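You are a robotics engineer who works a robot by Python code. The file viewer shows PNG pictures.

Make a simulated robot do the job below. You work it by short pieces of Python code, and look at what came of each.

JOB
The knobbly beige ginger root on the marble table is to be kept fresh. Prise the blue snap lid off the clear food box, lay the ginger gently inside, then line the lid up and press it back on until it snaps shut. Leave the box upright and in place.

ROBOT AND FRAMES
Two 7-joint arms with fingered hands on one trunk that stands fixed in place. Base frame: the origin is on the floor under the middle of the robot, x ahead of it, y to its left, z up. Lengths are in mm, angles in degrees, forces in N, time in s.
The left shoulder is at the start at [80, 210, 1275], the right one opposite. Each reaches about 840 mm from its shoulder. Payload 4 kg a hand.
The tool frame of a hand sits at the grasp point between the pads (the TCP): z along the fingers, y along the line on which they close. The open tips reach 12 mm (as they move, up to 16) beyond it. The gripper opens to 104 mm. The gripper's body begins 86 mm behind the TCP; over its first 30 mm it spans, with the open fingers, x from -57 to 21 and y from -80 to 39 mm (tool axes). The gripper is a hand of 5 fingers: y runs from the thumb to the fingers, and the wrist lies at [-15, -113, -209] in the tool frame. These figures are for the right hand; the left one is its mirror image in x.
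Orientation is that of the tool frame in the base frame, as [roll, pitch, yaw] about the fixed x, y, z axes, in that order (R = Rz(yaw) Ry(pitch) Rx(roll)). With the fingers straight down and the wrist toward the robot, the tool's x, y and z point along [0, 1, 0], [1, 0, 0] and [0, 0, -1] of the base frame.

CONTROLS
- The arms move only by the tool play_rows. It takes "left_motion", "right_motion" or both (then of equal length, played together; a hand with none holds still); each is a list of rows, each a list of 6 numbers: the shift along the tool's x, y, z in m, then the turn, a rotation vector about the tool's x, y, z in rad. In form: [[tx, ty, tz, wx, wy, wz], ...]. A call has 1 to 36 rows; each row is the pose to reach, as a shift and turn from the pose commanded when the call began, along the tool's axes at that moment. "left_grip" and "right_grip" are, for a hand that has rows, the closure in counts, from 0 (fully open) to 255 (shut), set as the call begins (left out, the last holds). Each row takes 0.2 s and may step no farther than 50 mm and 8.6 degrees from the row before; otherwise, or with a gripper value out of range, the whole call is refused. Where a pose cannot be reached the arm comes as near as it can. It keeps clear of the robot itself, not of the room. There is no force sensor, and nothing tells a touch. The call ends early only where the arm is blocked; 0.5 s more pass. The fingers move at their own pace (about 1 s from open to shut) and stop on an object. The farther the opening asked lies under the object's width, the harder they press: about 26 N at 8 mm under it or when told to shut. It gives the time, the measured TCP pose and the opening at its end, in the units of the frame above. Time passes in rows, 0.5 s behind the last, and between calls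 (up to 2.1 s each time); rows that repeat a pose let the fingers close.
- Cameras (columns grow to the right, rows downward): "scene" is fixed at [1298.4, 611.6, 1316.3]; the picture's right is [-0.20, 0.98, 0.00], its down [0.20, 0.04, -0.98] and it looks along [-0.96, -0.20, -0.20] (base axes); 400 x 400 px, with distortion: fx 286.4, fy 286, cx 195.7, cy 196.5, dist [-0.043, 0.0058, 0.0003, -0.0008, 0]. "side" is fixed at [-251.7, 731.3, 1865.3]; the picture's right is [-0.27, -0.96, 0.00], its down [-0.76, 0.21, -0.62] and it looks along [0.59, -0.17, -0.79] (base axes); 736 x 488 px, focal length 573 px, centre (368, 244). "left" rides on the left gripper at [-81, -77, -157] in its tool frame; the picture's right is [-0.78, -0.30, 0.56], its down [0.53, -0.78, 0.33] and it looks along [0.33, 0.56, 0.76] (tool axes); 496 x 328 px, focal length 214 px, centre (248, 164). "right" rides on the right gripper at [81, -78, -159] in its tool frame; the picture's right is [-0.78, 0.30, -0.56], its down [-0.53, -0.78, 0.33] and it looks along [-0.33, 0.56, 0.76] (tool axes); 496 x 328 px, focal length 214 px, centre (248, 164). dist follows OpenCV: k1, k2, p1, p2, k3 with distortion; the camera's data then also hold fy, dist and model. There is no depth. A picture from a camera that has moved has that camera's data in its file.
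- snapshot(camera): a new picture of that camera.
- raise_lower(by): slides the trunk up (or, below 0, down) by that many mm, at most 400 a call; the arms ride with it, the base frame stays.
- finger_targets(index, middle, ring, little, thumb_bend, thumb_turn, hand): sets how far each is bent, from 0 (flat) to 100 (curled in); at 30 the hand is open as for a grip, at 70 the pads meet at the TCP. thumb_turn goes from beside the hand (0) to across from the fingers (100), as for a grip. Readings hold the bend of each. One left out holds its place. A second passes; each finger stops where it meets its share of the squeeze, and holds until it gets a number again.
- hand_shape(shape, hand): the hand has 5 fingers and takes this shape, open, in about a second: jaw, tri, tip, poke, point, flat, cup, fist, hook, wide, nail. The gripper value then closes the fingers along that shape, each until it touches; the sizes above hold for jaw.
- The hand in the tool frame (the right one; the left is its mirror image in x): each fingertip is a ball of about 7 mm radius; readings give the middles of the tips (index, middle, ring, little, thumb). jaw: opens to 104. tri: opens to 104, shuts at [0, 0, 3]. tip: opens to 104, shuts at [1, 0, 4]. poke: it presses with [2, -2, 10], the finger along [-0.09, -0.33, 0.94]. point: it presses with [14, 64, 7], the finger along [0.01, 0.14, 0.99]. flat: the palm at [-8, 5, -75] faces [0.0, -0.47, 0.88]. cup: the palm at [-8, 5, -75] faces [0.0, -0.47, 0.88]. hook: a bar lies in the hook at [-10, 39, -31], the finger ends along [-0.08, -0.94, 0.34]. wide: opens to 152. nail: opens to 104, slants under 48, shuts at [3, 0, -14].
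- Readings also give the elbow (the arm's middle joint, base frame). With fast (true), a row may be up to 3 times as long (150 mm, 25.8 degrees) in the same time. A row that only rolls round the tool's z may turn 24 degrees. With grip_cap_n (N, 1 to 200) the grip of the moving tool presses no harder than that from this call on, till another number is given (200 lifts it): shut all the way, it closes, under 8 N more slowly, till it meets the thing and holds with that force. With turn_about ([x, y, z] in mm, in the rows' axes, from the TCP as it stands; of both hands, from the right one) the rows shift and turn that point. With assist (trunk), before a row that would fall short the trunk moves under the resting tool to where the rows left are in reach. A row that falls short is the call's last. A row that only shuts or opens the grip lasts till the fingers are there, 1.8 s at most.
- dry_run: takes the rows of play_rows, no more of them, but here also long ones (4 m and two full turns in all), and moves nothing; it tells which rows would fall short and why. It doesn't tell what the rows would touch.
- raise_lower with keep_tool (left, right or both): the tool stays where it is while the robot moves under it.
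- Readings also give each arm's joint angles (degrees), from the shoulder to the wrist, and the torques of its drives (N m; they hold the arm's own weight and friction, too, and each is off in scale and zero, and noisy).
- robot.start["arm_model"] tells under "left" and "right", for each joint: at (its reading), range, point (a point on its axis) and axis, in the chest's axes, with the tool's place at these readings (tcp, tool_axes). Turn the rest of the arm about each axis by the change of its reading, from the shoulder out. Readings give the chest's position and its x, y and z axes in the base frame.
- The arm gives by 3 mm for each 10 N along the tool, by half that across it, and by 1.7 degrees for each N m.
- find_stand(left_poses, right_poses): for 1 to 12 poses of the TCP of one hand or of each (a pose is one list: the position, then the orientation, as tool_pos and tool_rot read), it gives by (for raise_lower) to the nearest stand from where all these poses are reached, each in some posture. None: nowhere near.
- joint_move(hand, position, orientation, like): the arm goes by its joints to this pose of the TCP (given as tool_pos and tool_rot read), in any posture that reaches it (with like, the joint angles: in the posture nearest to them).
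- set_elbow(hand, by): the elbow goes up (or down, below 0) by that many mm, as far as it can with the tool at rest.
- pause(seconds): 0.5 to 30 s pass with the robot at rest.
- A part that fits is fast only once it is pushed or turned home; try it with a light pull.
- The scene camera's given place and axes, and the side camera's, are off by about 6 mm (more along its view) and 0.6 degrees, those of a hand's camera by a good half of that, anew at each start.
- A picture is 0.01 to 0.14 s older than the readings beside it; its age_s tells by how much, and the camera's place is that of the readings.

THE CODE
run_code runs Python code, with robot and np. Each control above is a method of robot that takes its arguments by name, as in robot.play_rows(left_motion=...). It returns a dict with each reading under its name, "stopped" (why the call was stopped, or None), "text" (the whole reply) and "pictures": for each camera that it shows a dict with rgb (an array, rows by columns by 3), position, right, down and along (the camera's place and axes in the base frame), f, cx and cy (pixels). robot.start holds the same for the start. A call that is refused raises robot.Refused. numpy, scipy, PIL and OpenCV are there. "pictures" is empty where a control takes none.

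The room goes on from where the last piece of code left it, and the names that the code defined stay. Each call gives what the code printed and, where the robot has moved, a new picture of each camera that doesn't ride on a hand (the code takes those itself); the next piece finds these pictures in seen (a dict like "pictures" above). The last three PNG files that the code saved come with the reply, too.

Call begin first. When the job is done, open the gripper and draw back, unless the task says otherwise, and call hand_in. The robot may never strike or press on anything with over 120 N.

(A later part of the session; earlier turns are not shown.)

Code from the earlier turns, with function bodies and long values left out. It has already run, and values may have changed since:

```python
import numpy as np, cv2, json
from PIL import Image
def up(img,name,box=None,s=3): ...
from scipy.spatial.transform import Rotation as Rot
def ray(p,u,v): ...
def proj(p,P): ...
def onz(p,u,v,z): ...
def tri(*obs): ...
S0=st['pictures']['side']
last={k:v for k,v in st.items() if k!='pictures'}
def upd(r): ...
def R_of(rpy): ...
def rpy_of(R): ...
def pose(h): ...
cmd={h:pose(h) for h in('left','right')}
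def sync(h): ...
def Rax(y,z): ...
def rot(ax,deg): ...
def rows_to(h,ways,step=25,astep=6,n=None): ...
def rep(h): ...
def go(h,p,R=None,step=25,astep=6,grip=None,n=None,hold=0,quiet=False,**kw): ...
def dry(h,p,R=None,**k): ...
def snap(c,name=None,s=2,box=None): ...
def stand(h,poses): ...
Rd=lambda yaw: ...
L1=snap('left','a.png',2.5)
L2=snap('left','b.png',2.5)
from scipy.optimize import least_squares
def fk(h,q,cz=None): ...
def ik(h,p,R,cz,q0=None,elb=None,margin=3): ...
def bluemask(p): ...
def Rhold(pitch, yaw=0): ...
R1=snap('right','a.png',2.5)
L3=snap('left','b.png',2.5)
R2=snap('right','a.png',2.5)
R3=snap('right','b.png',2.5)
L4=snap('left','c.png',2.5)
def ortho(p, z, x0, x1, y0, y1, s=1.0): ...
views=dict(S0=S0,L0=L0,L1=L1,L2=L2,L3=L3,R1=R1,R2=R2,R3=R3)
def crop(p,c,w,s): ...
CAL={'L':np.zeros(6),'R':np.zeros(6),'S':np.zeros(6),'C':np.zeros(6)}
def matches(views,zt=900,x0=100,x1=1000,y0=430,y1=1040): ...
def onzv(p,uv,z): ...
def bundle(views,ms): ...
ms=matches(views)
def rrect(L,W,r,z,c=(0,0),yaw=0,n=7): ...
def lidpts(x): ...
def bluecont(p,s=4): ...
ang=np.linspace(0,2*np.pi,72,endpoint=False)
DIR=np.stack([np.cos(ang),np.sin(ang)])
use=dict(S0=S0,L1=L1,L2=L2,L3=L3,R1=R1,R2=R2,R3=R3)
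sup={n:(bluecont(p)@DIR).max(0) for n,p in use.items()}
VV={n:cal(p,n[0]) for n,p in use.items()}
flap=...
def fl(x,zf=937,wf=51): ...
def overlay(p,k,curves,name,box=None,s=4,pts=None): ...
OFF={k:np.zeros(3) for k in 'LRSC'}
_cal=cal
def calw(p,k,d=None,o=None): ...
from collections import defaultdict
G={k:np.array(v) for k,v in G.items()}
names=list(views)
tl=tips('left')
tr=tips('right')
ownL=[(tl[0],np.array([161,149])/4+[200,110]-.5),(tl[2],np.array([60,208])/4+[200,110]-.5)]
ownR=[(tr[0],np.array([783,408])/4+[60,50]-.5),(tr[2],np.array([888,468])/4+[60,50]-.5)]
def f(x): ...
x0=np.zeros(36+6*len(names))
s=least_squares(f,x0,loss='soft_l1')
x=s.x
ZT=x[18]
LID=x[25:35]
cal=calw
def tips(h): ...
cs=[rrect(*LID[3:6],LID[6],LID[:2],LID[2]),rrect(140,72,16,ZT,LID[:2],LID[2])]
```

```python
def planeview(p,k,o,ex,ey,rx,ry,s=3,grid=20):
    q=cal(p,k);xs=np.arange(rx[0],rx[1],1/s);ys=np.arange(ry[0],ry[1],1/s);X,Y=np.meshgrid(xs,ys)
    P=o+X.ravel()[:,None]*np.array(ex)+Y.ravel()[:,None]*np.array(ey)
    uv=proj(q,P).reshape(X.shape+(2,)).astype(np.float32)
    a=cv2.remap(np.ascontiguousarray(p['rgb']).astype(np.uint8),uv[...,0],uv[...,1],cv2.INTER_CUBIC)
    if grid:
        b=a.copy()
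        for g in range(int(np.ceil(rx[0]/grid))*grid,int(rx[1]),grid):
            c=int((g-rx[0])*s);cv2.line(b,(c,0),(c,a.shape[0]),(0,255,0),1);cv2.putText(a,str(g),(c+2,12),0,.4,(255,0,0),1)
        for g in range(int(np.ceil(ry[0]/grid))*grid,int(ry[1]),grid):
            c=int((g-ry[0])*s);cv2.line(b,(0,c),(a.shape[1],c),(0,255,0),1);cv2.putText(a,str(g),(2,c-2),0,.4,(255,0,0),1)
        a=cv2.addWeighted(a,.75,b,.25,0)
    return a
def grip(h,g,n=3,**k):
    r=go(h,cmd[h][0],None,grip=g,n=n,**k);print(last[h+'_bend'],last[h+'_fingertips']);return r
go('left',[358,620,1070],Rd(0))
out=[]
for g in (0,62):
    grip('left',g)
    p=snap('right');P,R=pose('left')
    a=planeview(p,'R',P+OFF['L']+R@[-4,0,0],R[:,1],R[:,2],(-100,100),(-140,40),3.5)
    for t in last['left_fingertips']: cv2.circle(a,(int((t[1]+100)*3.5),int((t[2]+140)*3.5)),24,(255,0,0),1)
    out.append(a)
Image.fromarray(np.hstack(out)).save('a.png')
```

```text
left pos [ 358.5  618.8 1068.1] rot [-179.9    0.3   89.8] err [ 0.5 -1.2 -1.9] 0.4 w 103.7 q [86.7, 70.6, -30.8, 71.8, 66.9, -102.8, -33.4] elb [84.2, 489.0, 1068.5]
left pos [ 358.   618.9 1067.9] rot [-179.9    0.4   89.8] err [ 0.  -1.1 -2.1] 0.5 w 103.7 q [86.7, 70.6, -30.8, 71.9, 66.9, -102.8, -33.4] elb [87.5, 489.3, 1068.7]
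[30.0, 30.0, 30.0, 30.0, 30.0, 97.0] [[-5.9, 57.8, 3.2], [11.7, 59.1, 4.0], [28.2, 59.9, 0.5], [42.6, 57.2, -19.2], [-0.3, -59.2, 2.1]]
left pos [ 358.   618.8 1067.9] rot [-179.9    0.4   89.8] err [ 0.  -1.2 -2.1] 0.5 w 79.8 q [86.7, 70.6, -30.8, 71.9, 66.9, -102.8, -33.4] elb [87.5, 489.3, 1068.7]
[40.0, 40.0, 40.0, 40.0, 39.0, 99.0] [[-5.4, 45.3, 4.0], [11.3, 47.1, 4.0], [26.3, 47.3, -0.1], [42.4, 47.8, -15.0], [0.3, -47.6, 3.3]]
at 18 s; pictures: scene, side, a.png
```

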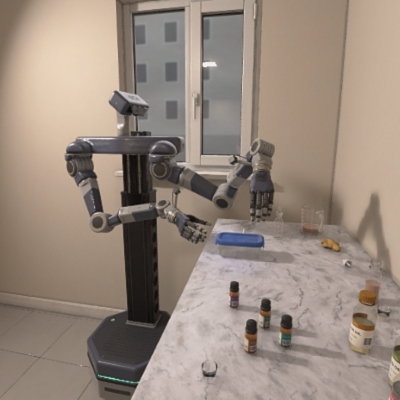

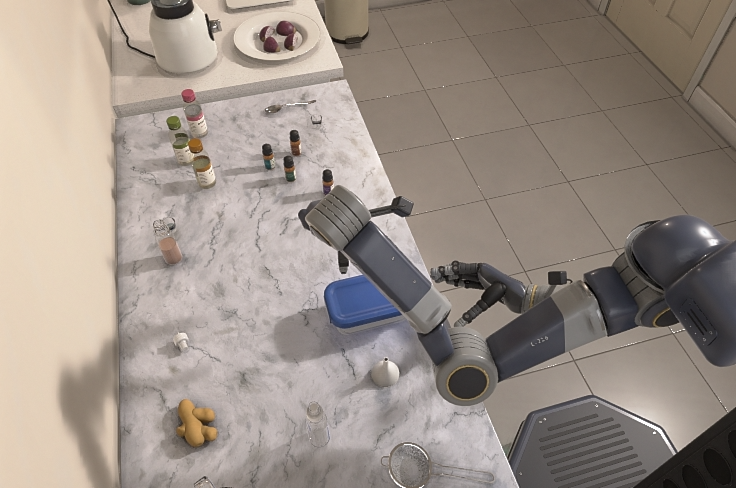

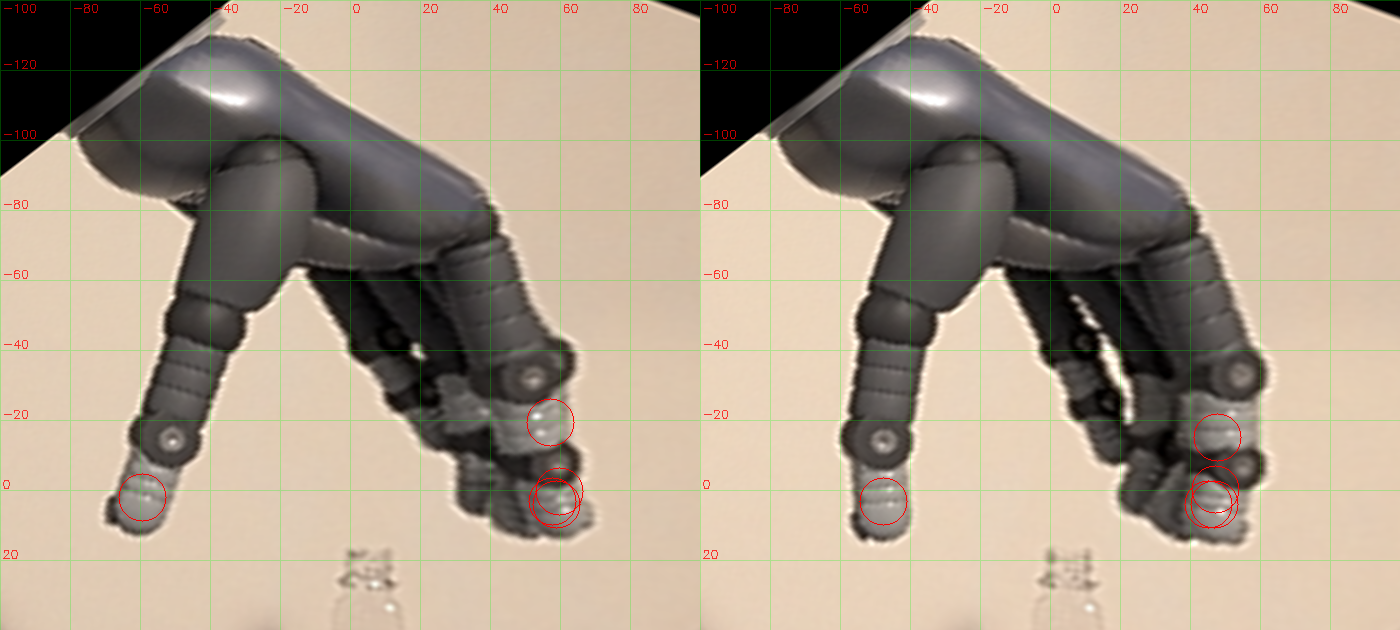

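```python
grip('left',0)
go('left',[358,620,1100],Rd(0))
def Rh(pitch,roll): return Rhold(pitch)@rot([0,0,1],-roll)
print(np.round(Rh(21,10),2).tolist())
go('right',[312,410,975],Rh(21,10))
def ft(h,**k):
    r=upd(robot.finger_targets(hand=h,**k));print(last[h+'_bend'],last[h+'_fingertips'],last[h+'_width'],r['stopped']);return r
ft('right',index=0,little=0)
print(tips('right')-pose('right')[0])
up(snap('scene')['rgb'],'a.png',(140,170,280,280),7)
snap('side','b.png',4,(310,200,570,380))
snap('right','c.png',2.5)
```

```text
left pos [ 358.   618.8 1067.9] rot [-179.9    0.4   89.8] err [ 0.  -1.2 -2.1] 0.5 w 95.2 q [86.7, 70.6, -30.8, 71.9, 66.9, -102.8, -33.4] elb [87.5, 489.3, 1068.7]
[31.0, 30.0, 30.0, 30.0, 35.0, 97.0] [[-6.3, 58.7, 3.2], [11.2, 59.1, 3.5], [28.7, 59.2, 0.2], [42.4, 57.6, -19.1], [-0.2, -60.4, 0.1]]
left pos [ 358.1  619.7 1099.7] rot [180.    0.4  89.8] err [ 0.1 -0.3 -0.3] 0.4 w 95.2 q [85.7, 74.8, -29.2, 69.8, 68.0, -105.1, -32.1] elb [91.4, 494.1, 1087.8]
[[-0.17, 0.98, 0.0], [0.35, 0.06, 0.93], [0.92, 0.16, -0.36]]
right pos [311.5 409.  975.9] rot [156.1 -67.1 116.1] err [-0.5 -1.   0.9] 0.4 w 103.9 q [-52.4, 35.5, -33.9, 73.2, -35.5, -40.1, 123.9] elb [183.1, -90.5, 932.2]
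[21.0, 30.0, 30.0, 0.0, 27.0, 97.0] [[9.6, 70.6, -3.5], [-10.6, 58.7, 3.8], [-28.1, 58.5, -0.3], [-53.4, 76.4, -36.1], [-0.1, -60.2, 2.6]] 115.9 None
[[ 68.1   2.7  21.8]
 [ 59.7   1.7  -1.3]
 [ 62.5  -8.2 -16. ]
 [ 84.6 -49.3 -23.8]
 [-59.2  -3.4  -9.8]]
at 28 s; pictures: scene, side, a.png, b.png, c.png
```

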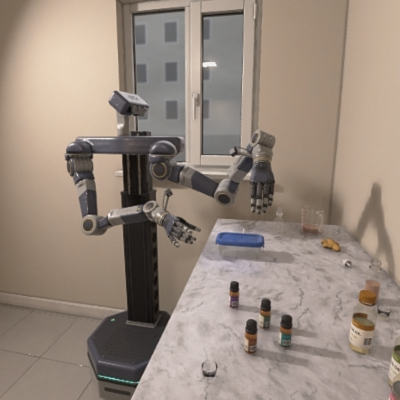

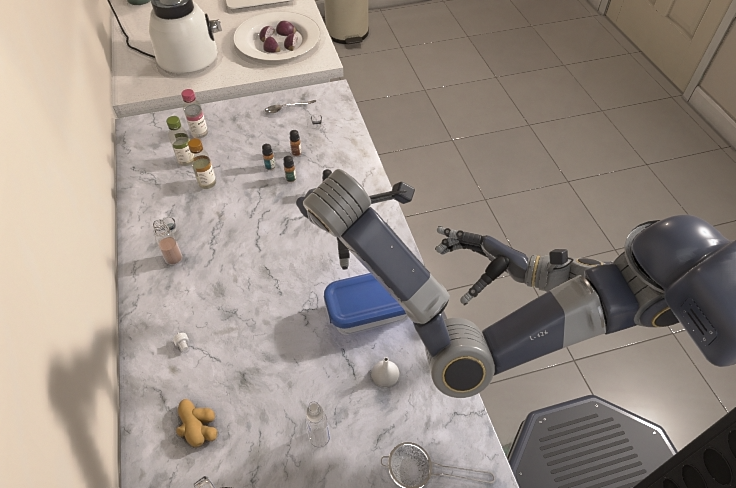

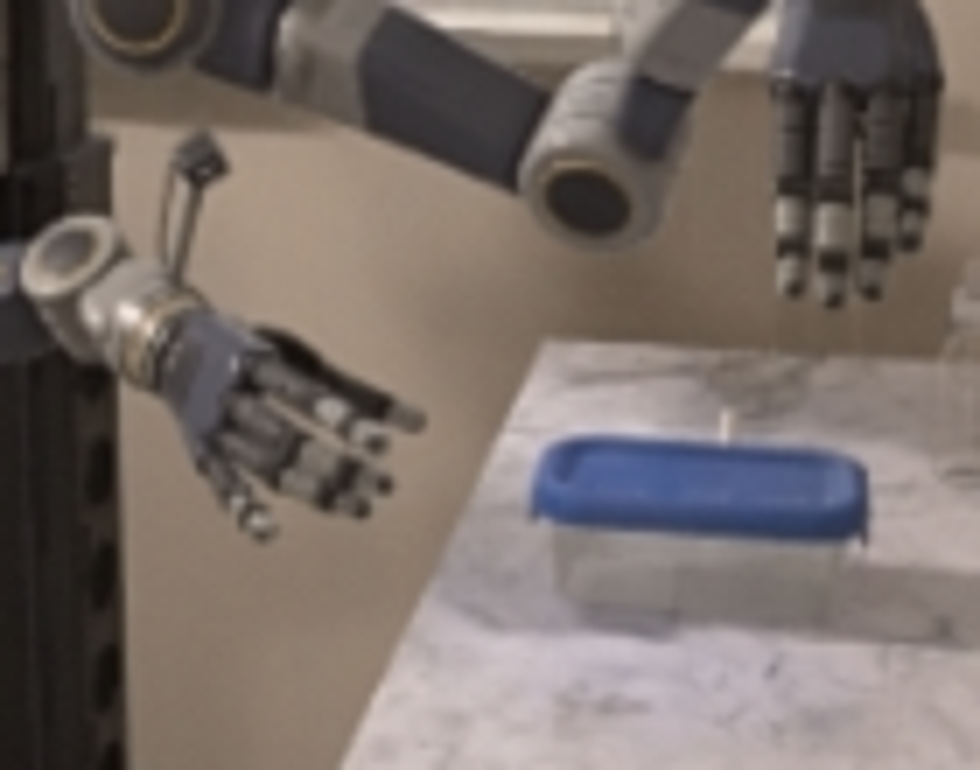

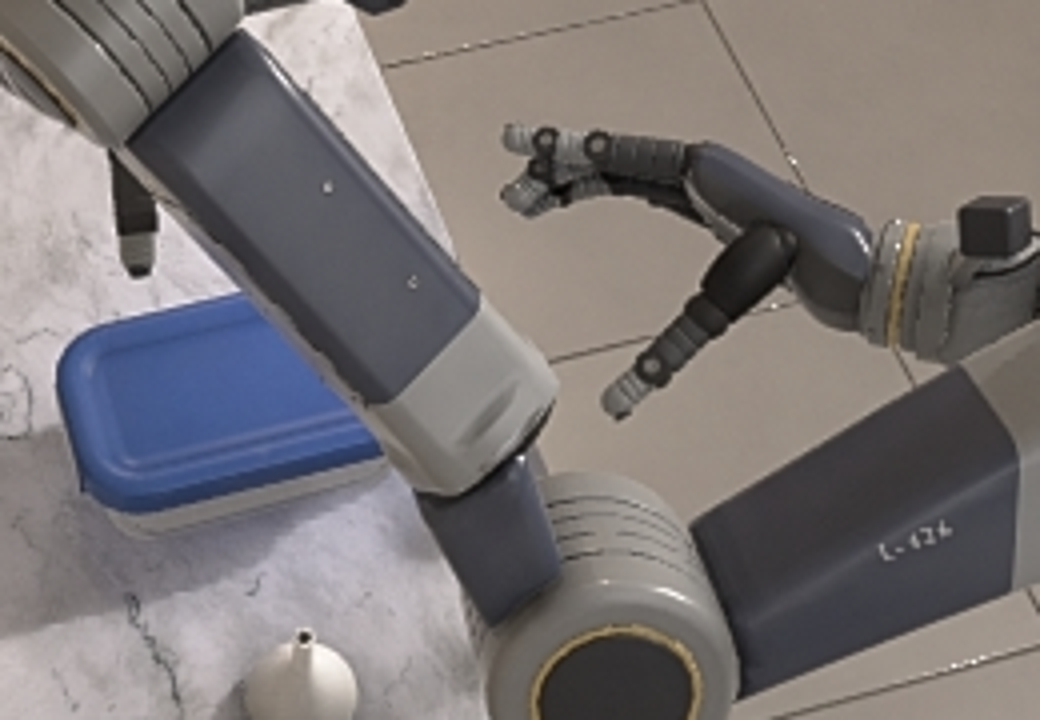

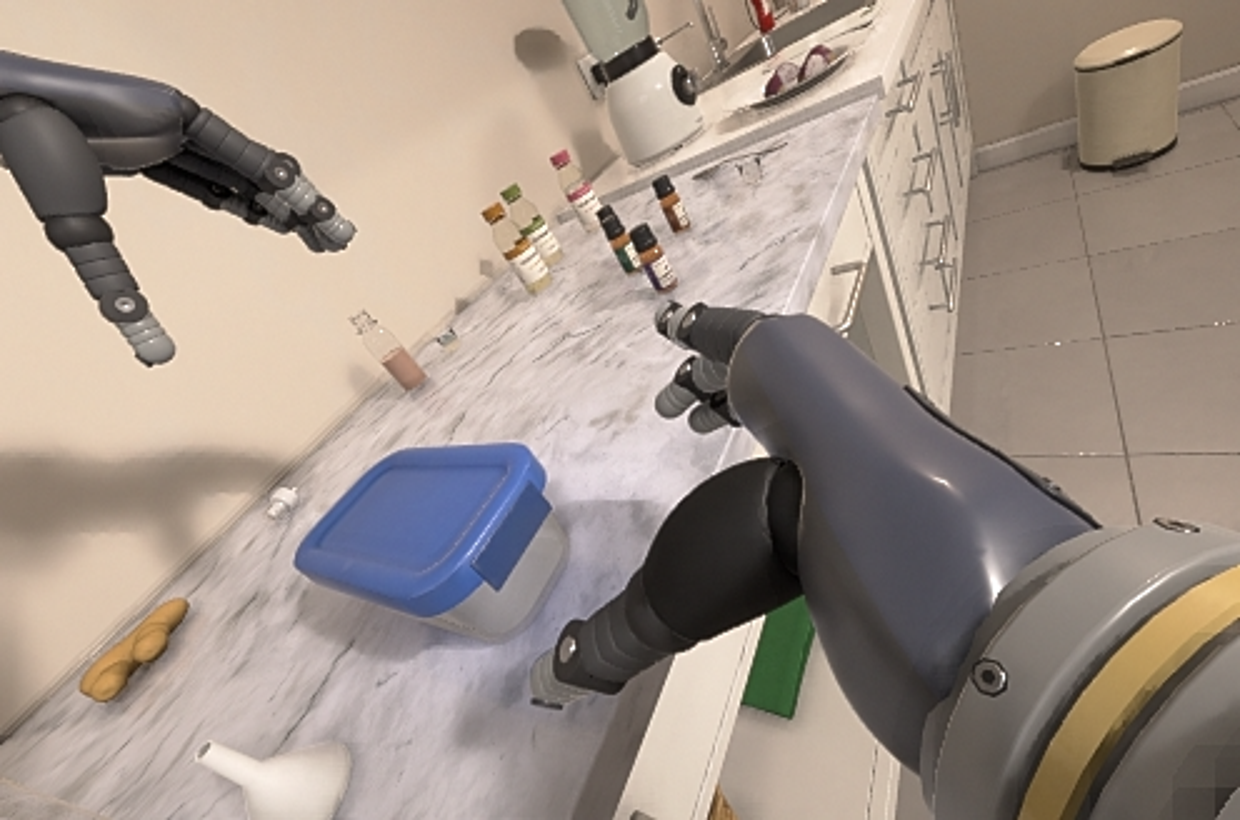

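```python
ft('right',index=0)
print(last['left_bend'],last['left_fingertips'],last['left_width'])
ft('right',index=0,little=12)
RH=Rh(21,14)
go('right',[312,430,945],RH)
print(tips('right')-pose('right')[0])
print(last['right_joint torques'])
dry('right',[312,530,926],RH)
snap('right','c.png',2.5)
```

```text
[0.0, 30.0, 30.0, 0.0, 34.0, 98.0] [[11.0, 96.7, -23.7], [-10.6, 58.7, 3.8], [-28.1, 58.5, -0.3], [-53.9, 76.4, -35.9], [-0.1, -60.2, 2.6]] 142.8 None
[31.0, 30.0, 30.0, 30.0, 35.0, 97.0] [[-6.3, 58.7, 3.2], [11.2, 59.1, 3.5], [28.7, 59.2, 0.2], [42.4, 57.6, -19.1], [-0.2, -60.4, 0.1]] 95.2
[0.0, 30.0, 30.0, 10.0, 34.0, 98.0] [[11.8, 97.9, -26.6], [-10.6, 58.7, 3.8], [-28.1, 58.5, -0.3], [-48.6, 69.6, -29.4], [-0.1, -60.2, 2.6]] 146.1 None
right pos [310.7 429.8 946. ] rot [148.6 -64.9 124.4] err [-1.3 -0.2  1. ] 0.5 w 146.5 q [-54.1, 37.3, -35.4, 64.0, -45.3, -34.7, 133.3] elb [188.1, -80.9, 937.8]
[[ 94.3 -13.9  43.8]
 [ 59.6   3.4   2.6]
 [ 63.6  -6.6 -11.8]
 [ 79.5 -39.9 -17.3]
 [-58.3  -5.1 -13.7]]
[-0.7, 7.49, 2.54, 7.27, -0.53, 0.39, -0.25]
every row is in reach
right fingertips at the last pose, as now bent (base frame): [[405.0, 517.0, 969.0], [371.0, 535.0, 928.0], [375.0, 525.0, 914.0], [391.0, 492.0, 908.0], [253.0, 526.0, 912.0]]
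at 35 s; pictures: scene, side, c.png
```

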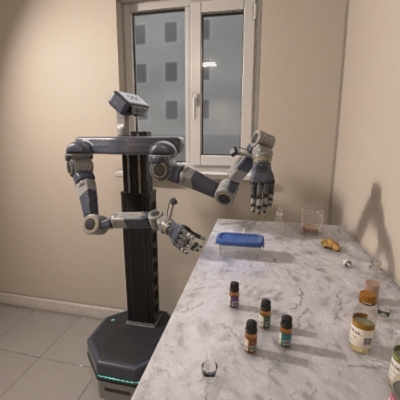

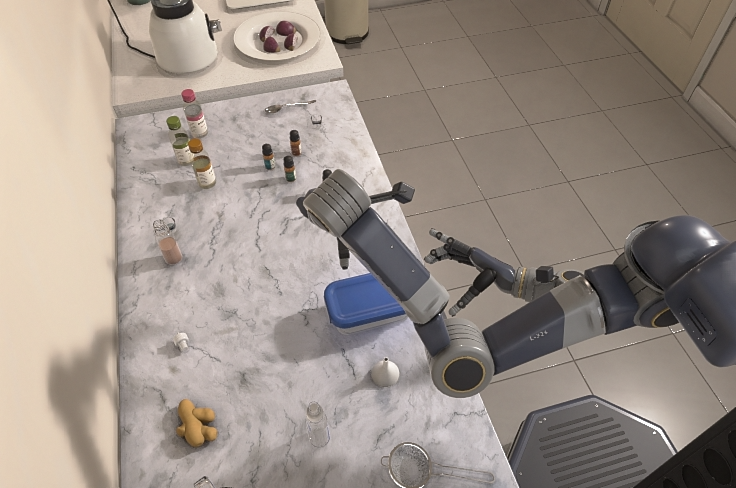

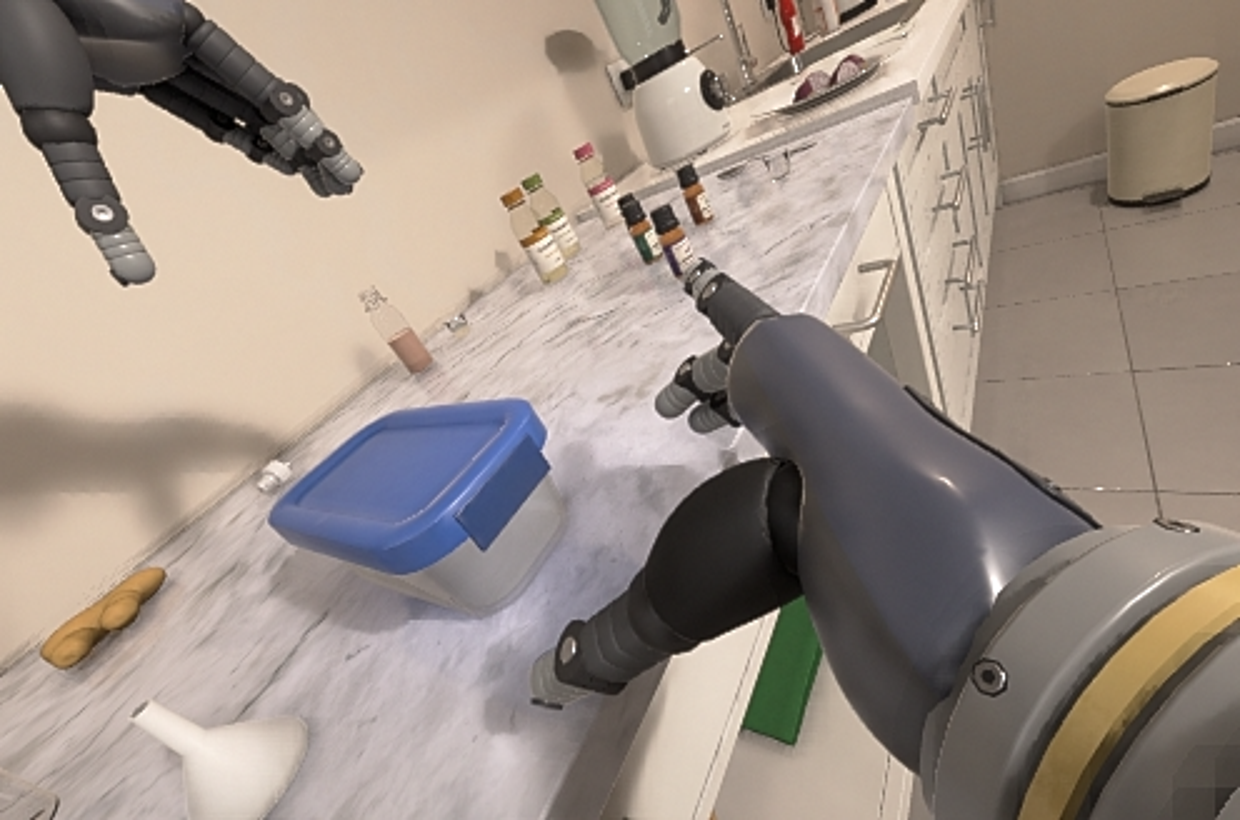

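```python
RH=Rh(21,12)
go('right',[313,475,938],RH)
for z in (932,929,926,924,922):
    r=go('right',[313,475,z],RH,quiet=True)
    print(z,pose('right')[0]-cmd['right'][0],np.array(last['right_tool_rot']),last['right_joint torques'],last['right_bend'],last['right_fingertips'][3],'low',tips('right')[:,2])
    if pose('right')[0][2]-z>2.2: break
R4=snap('right','c.png',2.5)
L5=snap('left','b.png',2.5)
```

```text
right pos [312.6 475.5 937.7] rot [151.8 -65.9 120.6] err [-0.4  0.5 -0.3] 0.2 w 146.5 q [-61.3, 45.8, -33.1, 48.5, -50.2, -33.1, 144.1] elb [186.1, -35.7, 965.0]
932 [ 0.8  1.  -0.2] [151.8 -65.9 120.5] [-0.29, 8.34, 1.83, 7.78, -0.57, 0.2, -0.33] [0.0, 30.0, 30.0, 11.0, 34.0, 99.0] [-48.6, 69.6, -29.4] low [972.8 932.7 918.2 912.1 920.2]
929 [-1.1  0.9 -0.6] [151.6 -65.9 120.7] [-0.39, 8.44, 1.84, 7.88, -0.63, 0.25, -0.32] [0.0, 30.0, 30.0, 11.0, 34.0, 99.0] [-48.6, 69.6, -29.4] low [969.5 929.4 914.9 908.7 916.7]
926 [-2.   0.3 -0.2] [151.7 -65.9 120.6] [-0.09, 8.31, 2.03, 7.4, -0.58, 0.17, -0.26] [0.0, 30.0, 30.0, 10.0, 34.0, 99.0] [-48.6, 69.6, -29.4] low [966.9 926.8 912.2 906.1 914.2]
924 [-0.2 -0.6  1. ] [151.  -65.7 121.2] [-0.79, 8.22, 1.74, 7.03, -0.27, 0.21, -0.3] [0.0, 30.0, 30.0, 11.0, 34.0, 99.0] [-48.6, 70.1, -29.0] low [966.6 926.3 911.8 905.8 913. ]
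922 [-2.   1.1  2.3] [150.7 -65.4 121.7] [0.31, 6.86, 1.77, 5.81, -0.17, -0.08, -0.08] [0.0, 30.0, 30.0, 10.0, 34.0, 99.0] [-49.3, 70.2, -28.2] low [966.4 925.9 911.4 904.6 912.1]
at 43 s; pictures: scene, side, c.png, b.png
```

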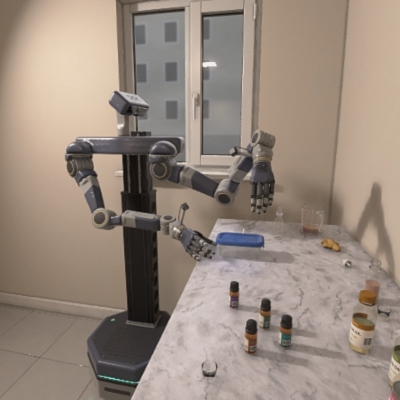

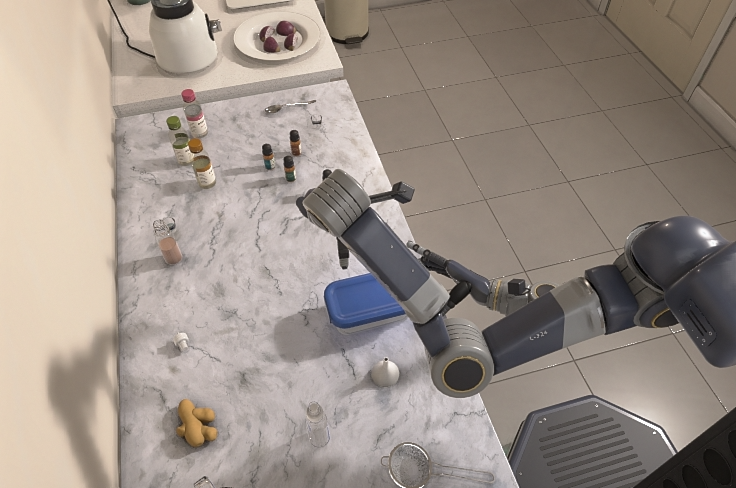

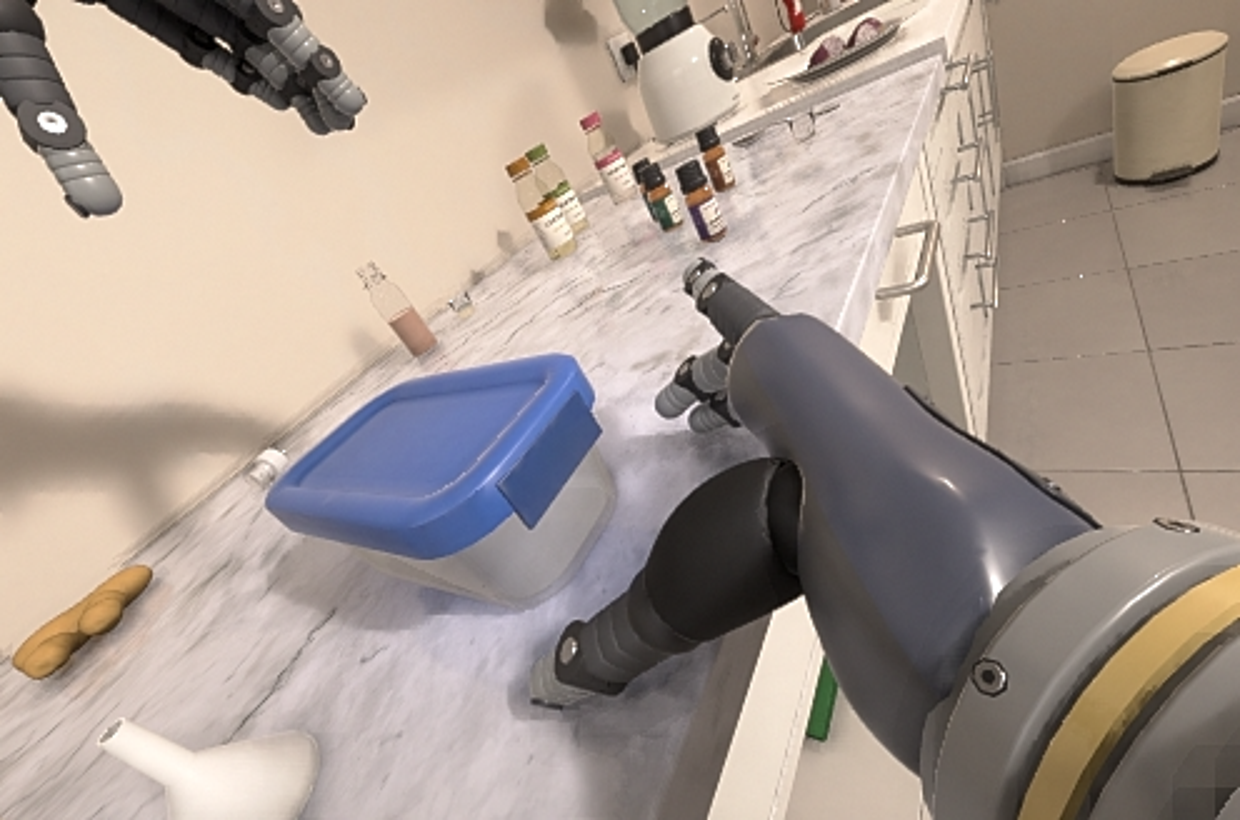

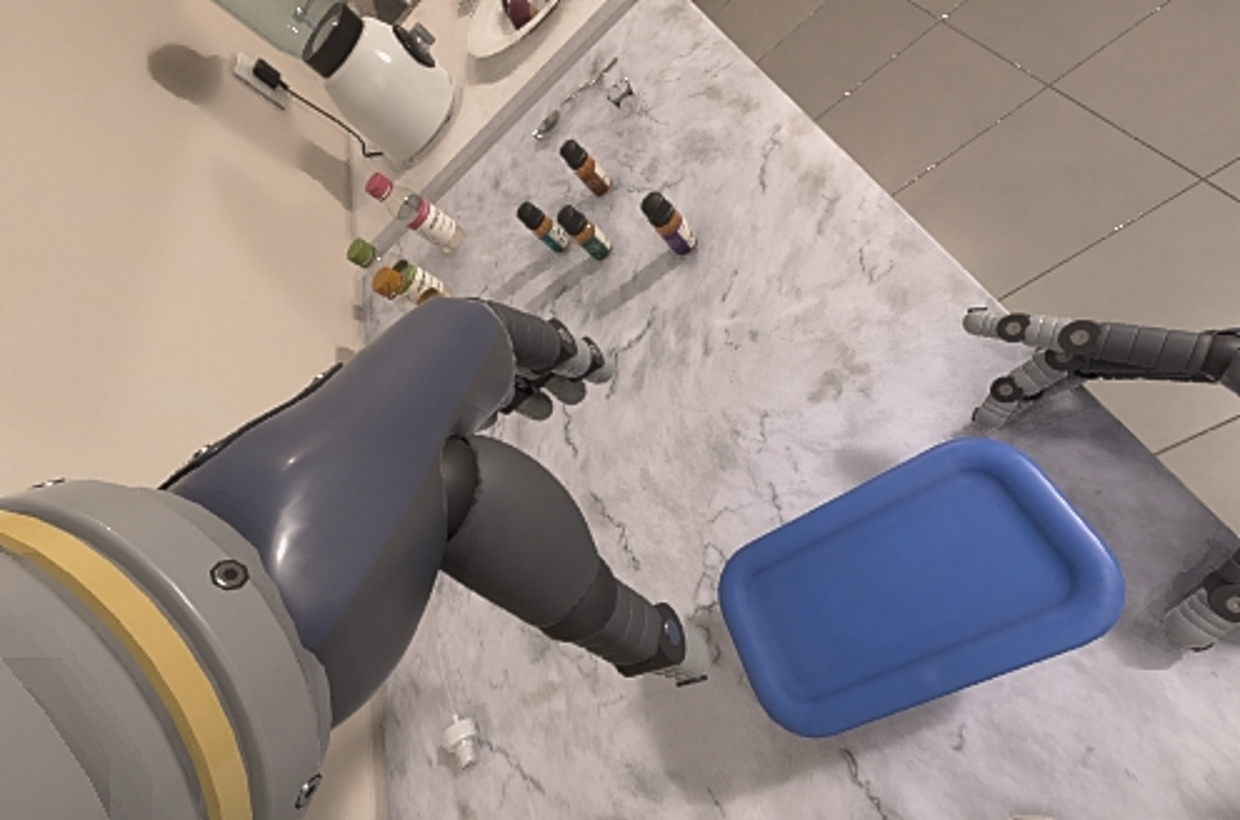

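```python
go('right',[313,475,928],RH)
go('right',[313,505,928],RH,step=10)
R5=snap('right','a.png',2.5)
go('right',[313,528,927.5],RH,step=6)
print(last['right_joint torques'],last['right_bend'],last['right_fingertips'],tips('right'))
R6=snap('right','c.png',2.5)
L6=snap('left','b.png',2.5)
```

```text
right pos [312.4 475.4 927.2] rot [151.8 -65.8 120.6] err [-0.6  0.4 -0.8] 0.2 w 146.5 q [-61.6, 45.5, -33.2, 47.1, -52.6, -32.5, 146.7] elb [186.0, -36.6, 957.7]
right pos [313.5 505.  929. ] rot [151.1 -65.5 120.9] err [0.5 0.  1. ] 0.5 w 146.5 q [-66.1, 52.5, -33.1, 34.7, -57.2, -30.9, 155.2] elb [178.2, -5.8, 991.9]
right pos [311.2 527.9 927.9] rot [150.9 -65.3 121.1] err [-1.8 -0.1  0.4] 0.7 w 146.5 q [-70.4, 59.3, -34.8, 21.3, -62.9, -29.3, 166.1] elb [175.7, 20.0, 1015.7]
[-0.63, 8.64, 1.73, 6.24, -0.05, 0.19, -0.1] [0.0, 30.0, 30.0, 12.0, 34.0, 99.0] [[12.3, 99.9, -27.4], [-10.6, 58.7, 3.8], [-28.1, 58.5, -0.3], [-53.7, 69.4, -30.9], [-0.6, -59.8, 0.4]] [[406.  512.2 970. ]
 [370.9 530.  929.4]
 [374.5 519.9 915. ]
 [390.4 483.1 905.1]
 [253.  521.8 915.7]]
at 51 s; pictures: scene, side, a.png, c.png, b.png
```

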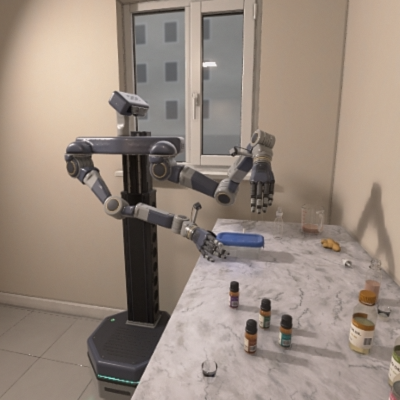

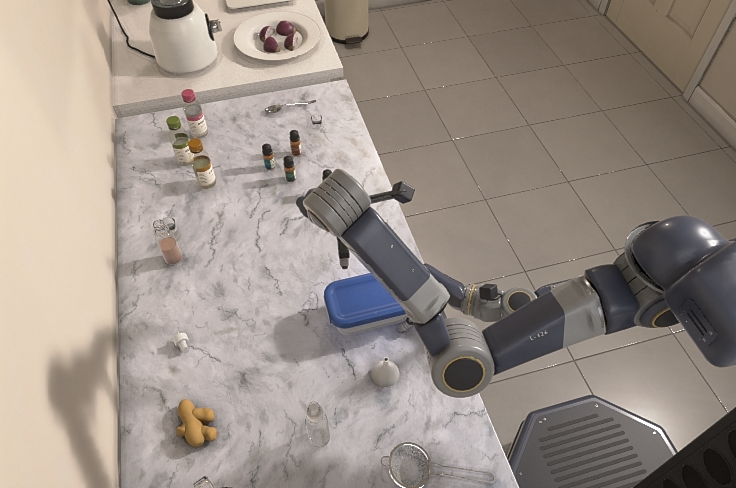

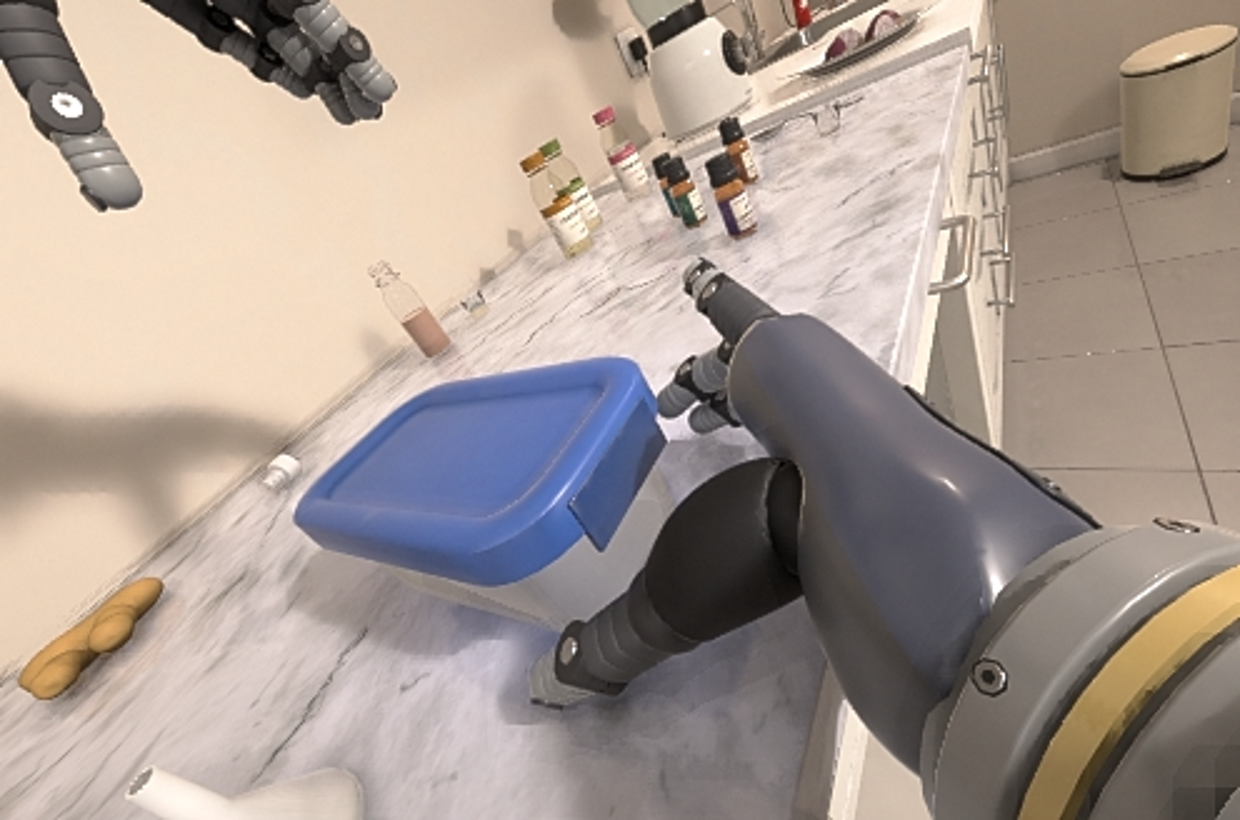

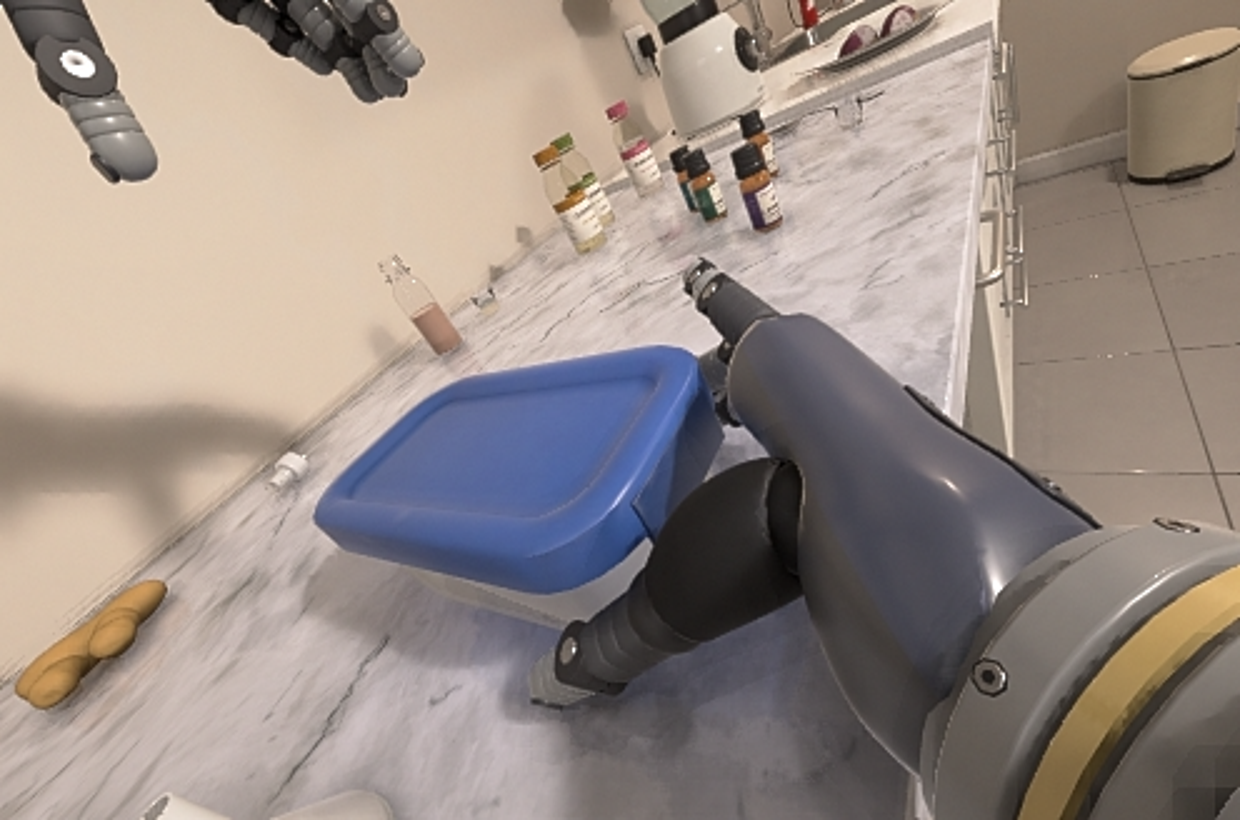

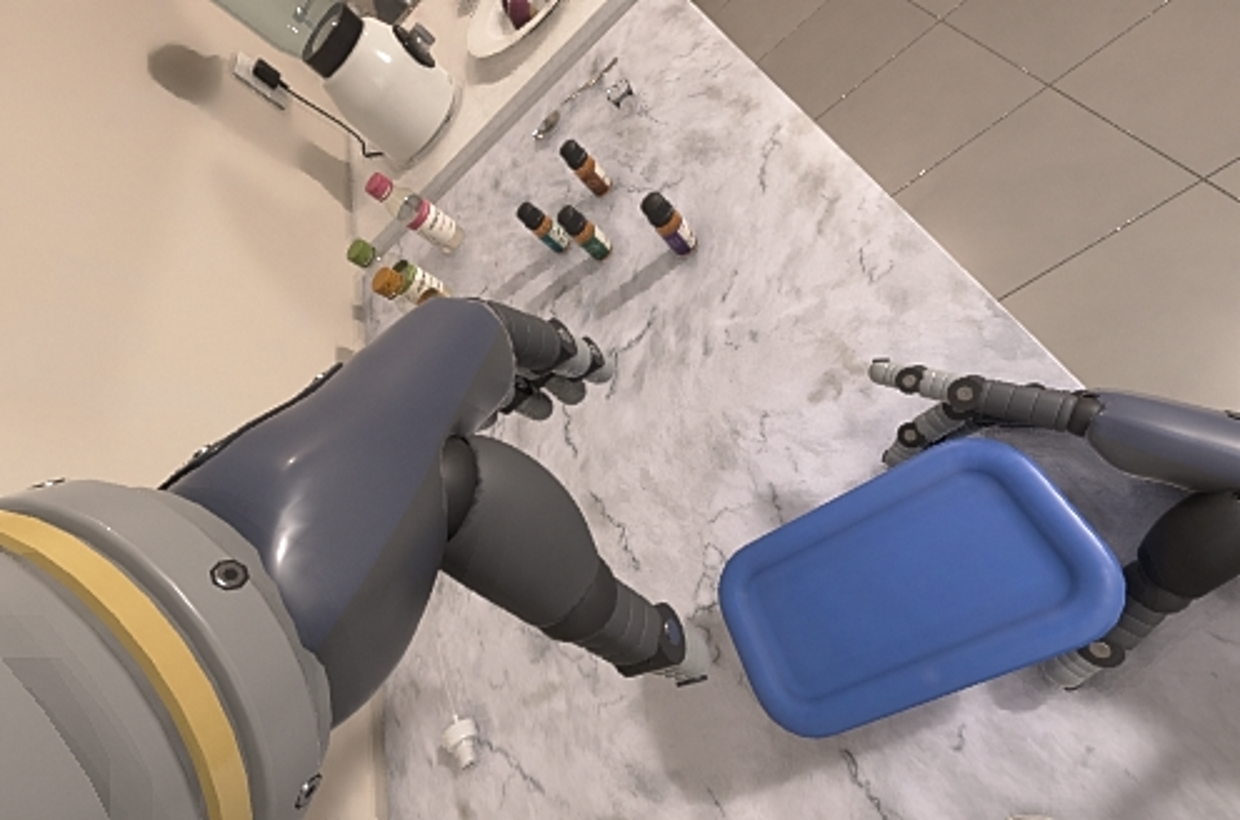

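```python
go('right',[313,532,928],RH,step=4)
ft('right',middle=37,ring=38,thumb_bend=38)
print(tips('right'))
ft('right',middle=55,ring=55,thumb_bend=55)
r=upd(robot.pause(seconds=1));print(last['right_bend'],last['right_fingertips']);rep('right');print(tips('right'))
R7=snap('right','c.png',2.5)
L7=snap('left','b.png',2.5)
def lidshift(a,b): 
    ca,cb=bluecont(a),bluecont(b);return np.round(((cb@DIR).max(0)-(ca@DIR).max(0))[::9],1)
print(lidshift(L5,L7))
```

```text
right pos [312.6 532.2 928.1] rot [151.  -65.3 120.9] err [-0.4  0.2  0.1] 0.7 w 146.5 q [-71.3, 60.8, -35.3, 18.4, -63.9, -28.8, 168.4] elb [172.2, 24.4, 1025.4]
[0.0, 37.0, 38.0, 12.0, 33.0, 98.0] [[12.3, 99.9, -27.4], [-10.4, 50.6, 4.2], [-26.2, 50.0, -0.5], [-53.7, 69.4, -30.9], [0.4, -53.8, 2.5]] 140.9 None
[[407.4 516.3 970.3]
 [364.4 534.1 928.1]
 [367.1 524.  915.3]
 [391.8 487.2 905.4]
 [260.1 528.9 917.4]]
[0.0, 50.0, 56.0, 12.0, 36.0, 96.0] [[12.3, 99.9, -27.4], [-10.8, 33.2, 4.9], [-26.9, 25.5, -0.7], [-54.5, 68.8, -30.8], [2.4, -54.2, 3.0]] 141.5 None
[0.0, 50.0, 56.0, 12.0, 37.0, 96.0] [[12.3, 99.9, -27.4], [-11.3, 33.1, 3.5], [-26.9, 25.5, -0.7], [-54.5, 68.8, -30.8], [4.4, -55.1, 3.9]]
right pos [312.6 532.8 930.1] rot [150.6 -65.3 121.6] err [-0.4  0.8  2.1] 0.8 w 141.5 q [-71.2, 60.8, -35.4, 18.5, -64.0, -28.6, 168.6] elb [176.0, 25.4, 1023.5]
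[[407.4 517.4 972.4]
 [347.5 532.7 926. ]
 [343.5 522.6 911.8]
 [391.7 488.1 906.5]
 [258.  531.9 922. ]]
[ 5.5  8.1  5.2  2.7 -1.5 -3.4 -3.3 -0.2]
at 59 s; pictures: scene, side, c.png, b.png
```

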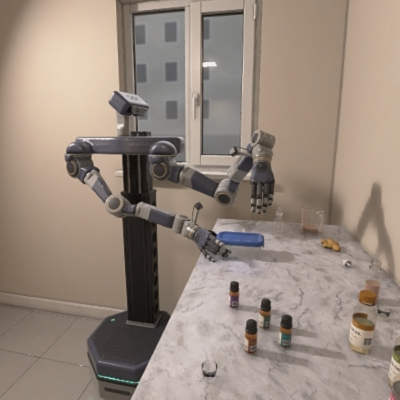

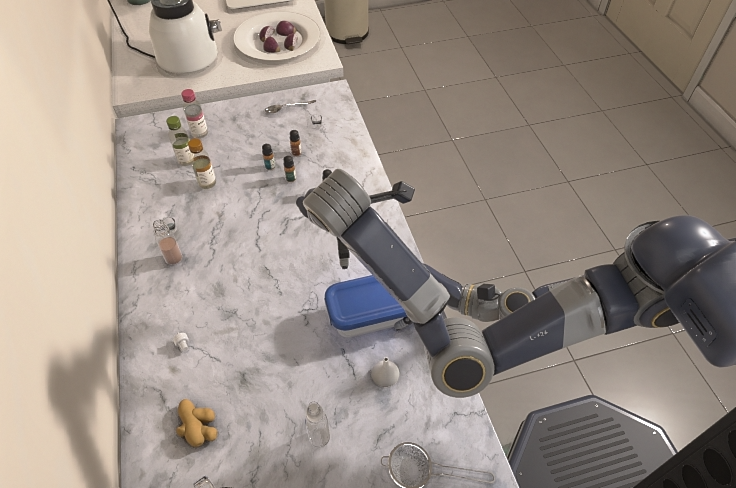

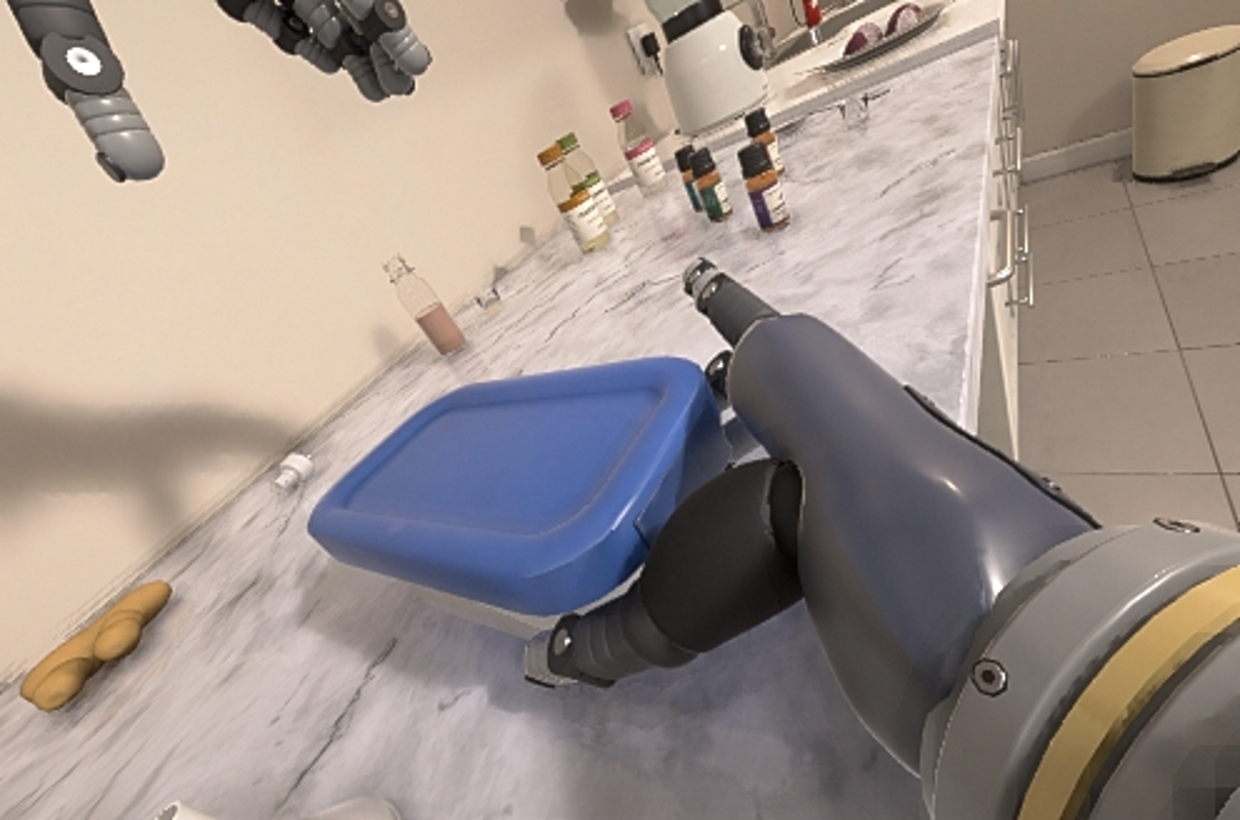

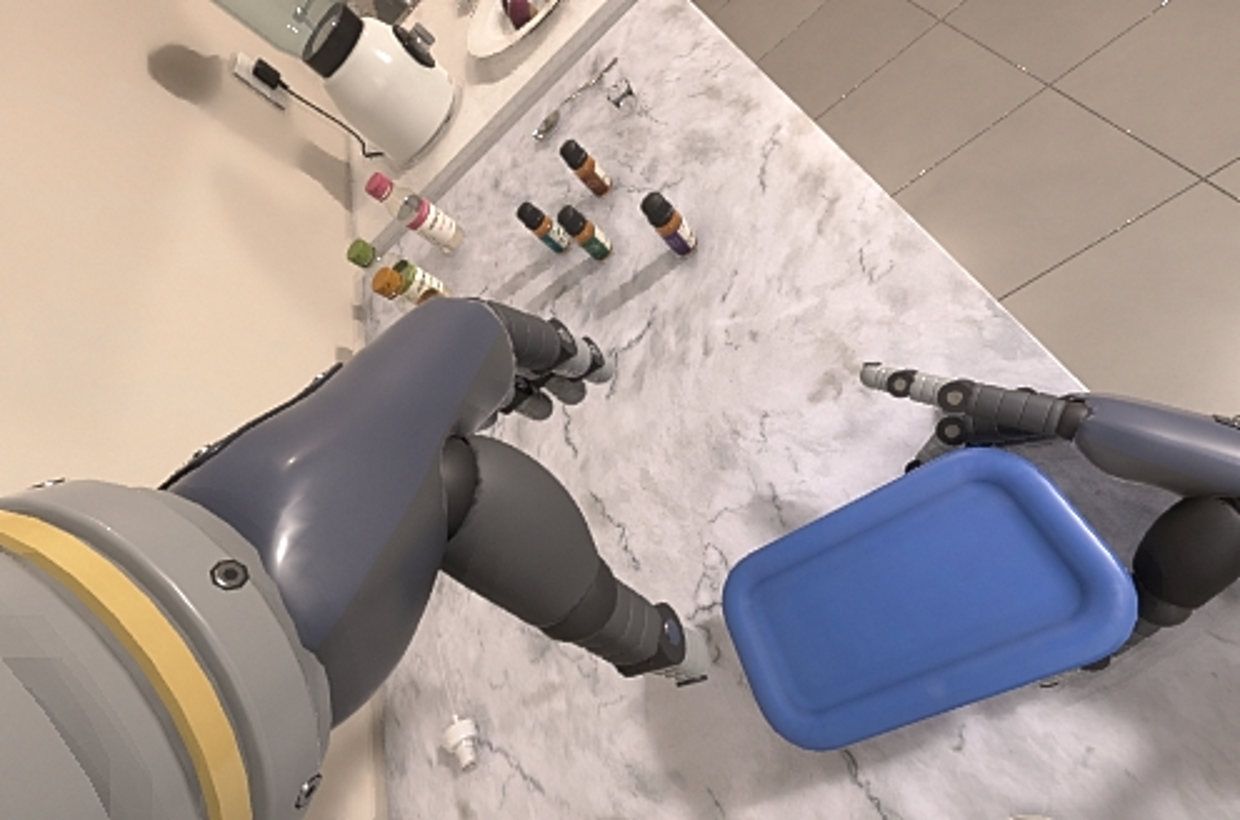

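```python
LIDM=lidpts(np.r_[0,0,0,LID[3:9]]);LIDM[:,2]-=LID[7]   # lid frame: origin at top centre
FLM=fl(np.r_[0,0,0,LID[3]],LID[9]-LID[7]-2,50)
def lidworld(x,M=None):
    M=np.vstack([LIDM,FLM]) if M is None else M
    return M@R_of(x[3:6]).T+x[:3]
def fitlid(obs,x0,free=(0,1,2,3,4,5),bias=-0.5,fs=.4):
    S=[(cal(p,k),(bluecont(p)@DIR).max(0)) for p,k in obs];free=list(free)
    def full(y):
        x=np.array(x0,float);x[free]=y;return x
    def f(y):
        P=lidworld(full(y));return np.concatenate([(proj(q,P)@DIR).max(0)-s_+bias for q,s_ in S])
    s=least_squares(f,np.array(x0,float)[free],loss='soft_l1',f_scale=fs)
    s=least_squares(f,s.x,loss='cauchy',f_scale=fs)
    x=full(s.x);print('lid',x,'med',np.round(np.median(abs(s.fun)),2));return x
x0=[312,572,962,0,0,0]
fitlid([(L5,'L'),(R4,'R')],x0);fitlid([(L6,'L'),(R6,'R')],x0)
X7=fitlid([(L7,'L'),(R7,'R')],x0)
up(snap('scene')['rgb'],'a.png',(180,205,280,275),10)
up(R7['rgb'],'b.png',(150,170,330,300),6)
```

```text
lid [313.4 570.9 962.5  -0.6   0.   -1.4] med 0.37
lid [312.7 571.1 963.   -1.    0.1  -1.2] med 0.51
lid [308.3 570.9 963.8  -1.5   1.8  -2.4] med 0.66
at 61 s; pictures: a.png, b.png
```

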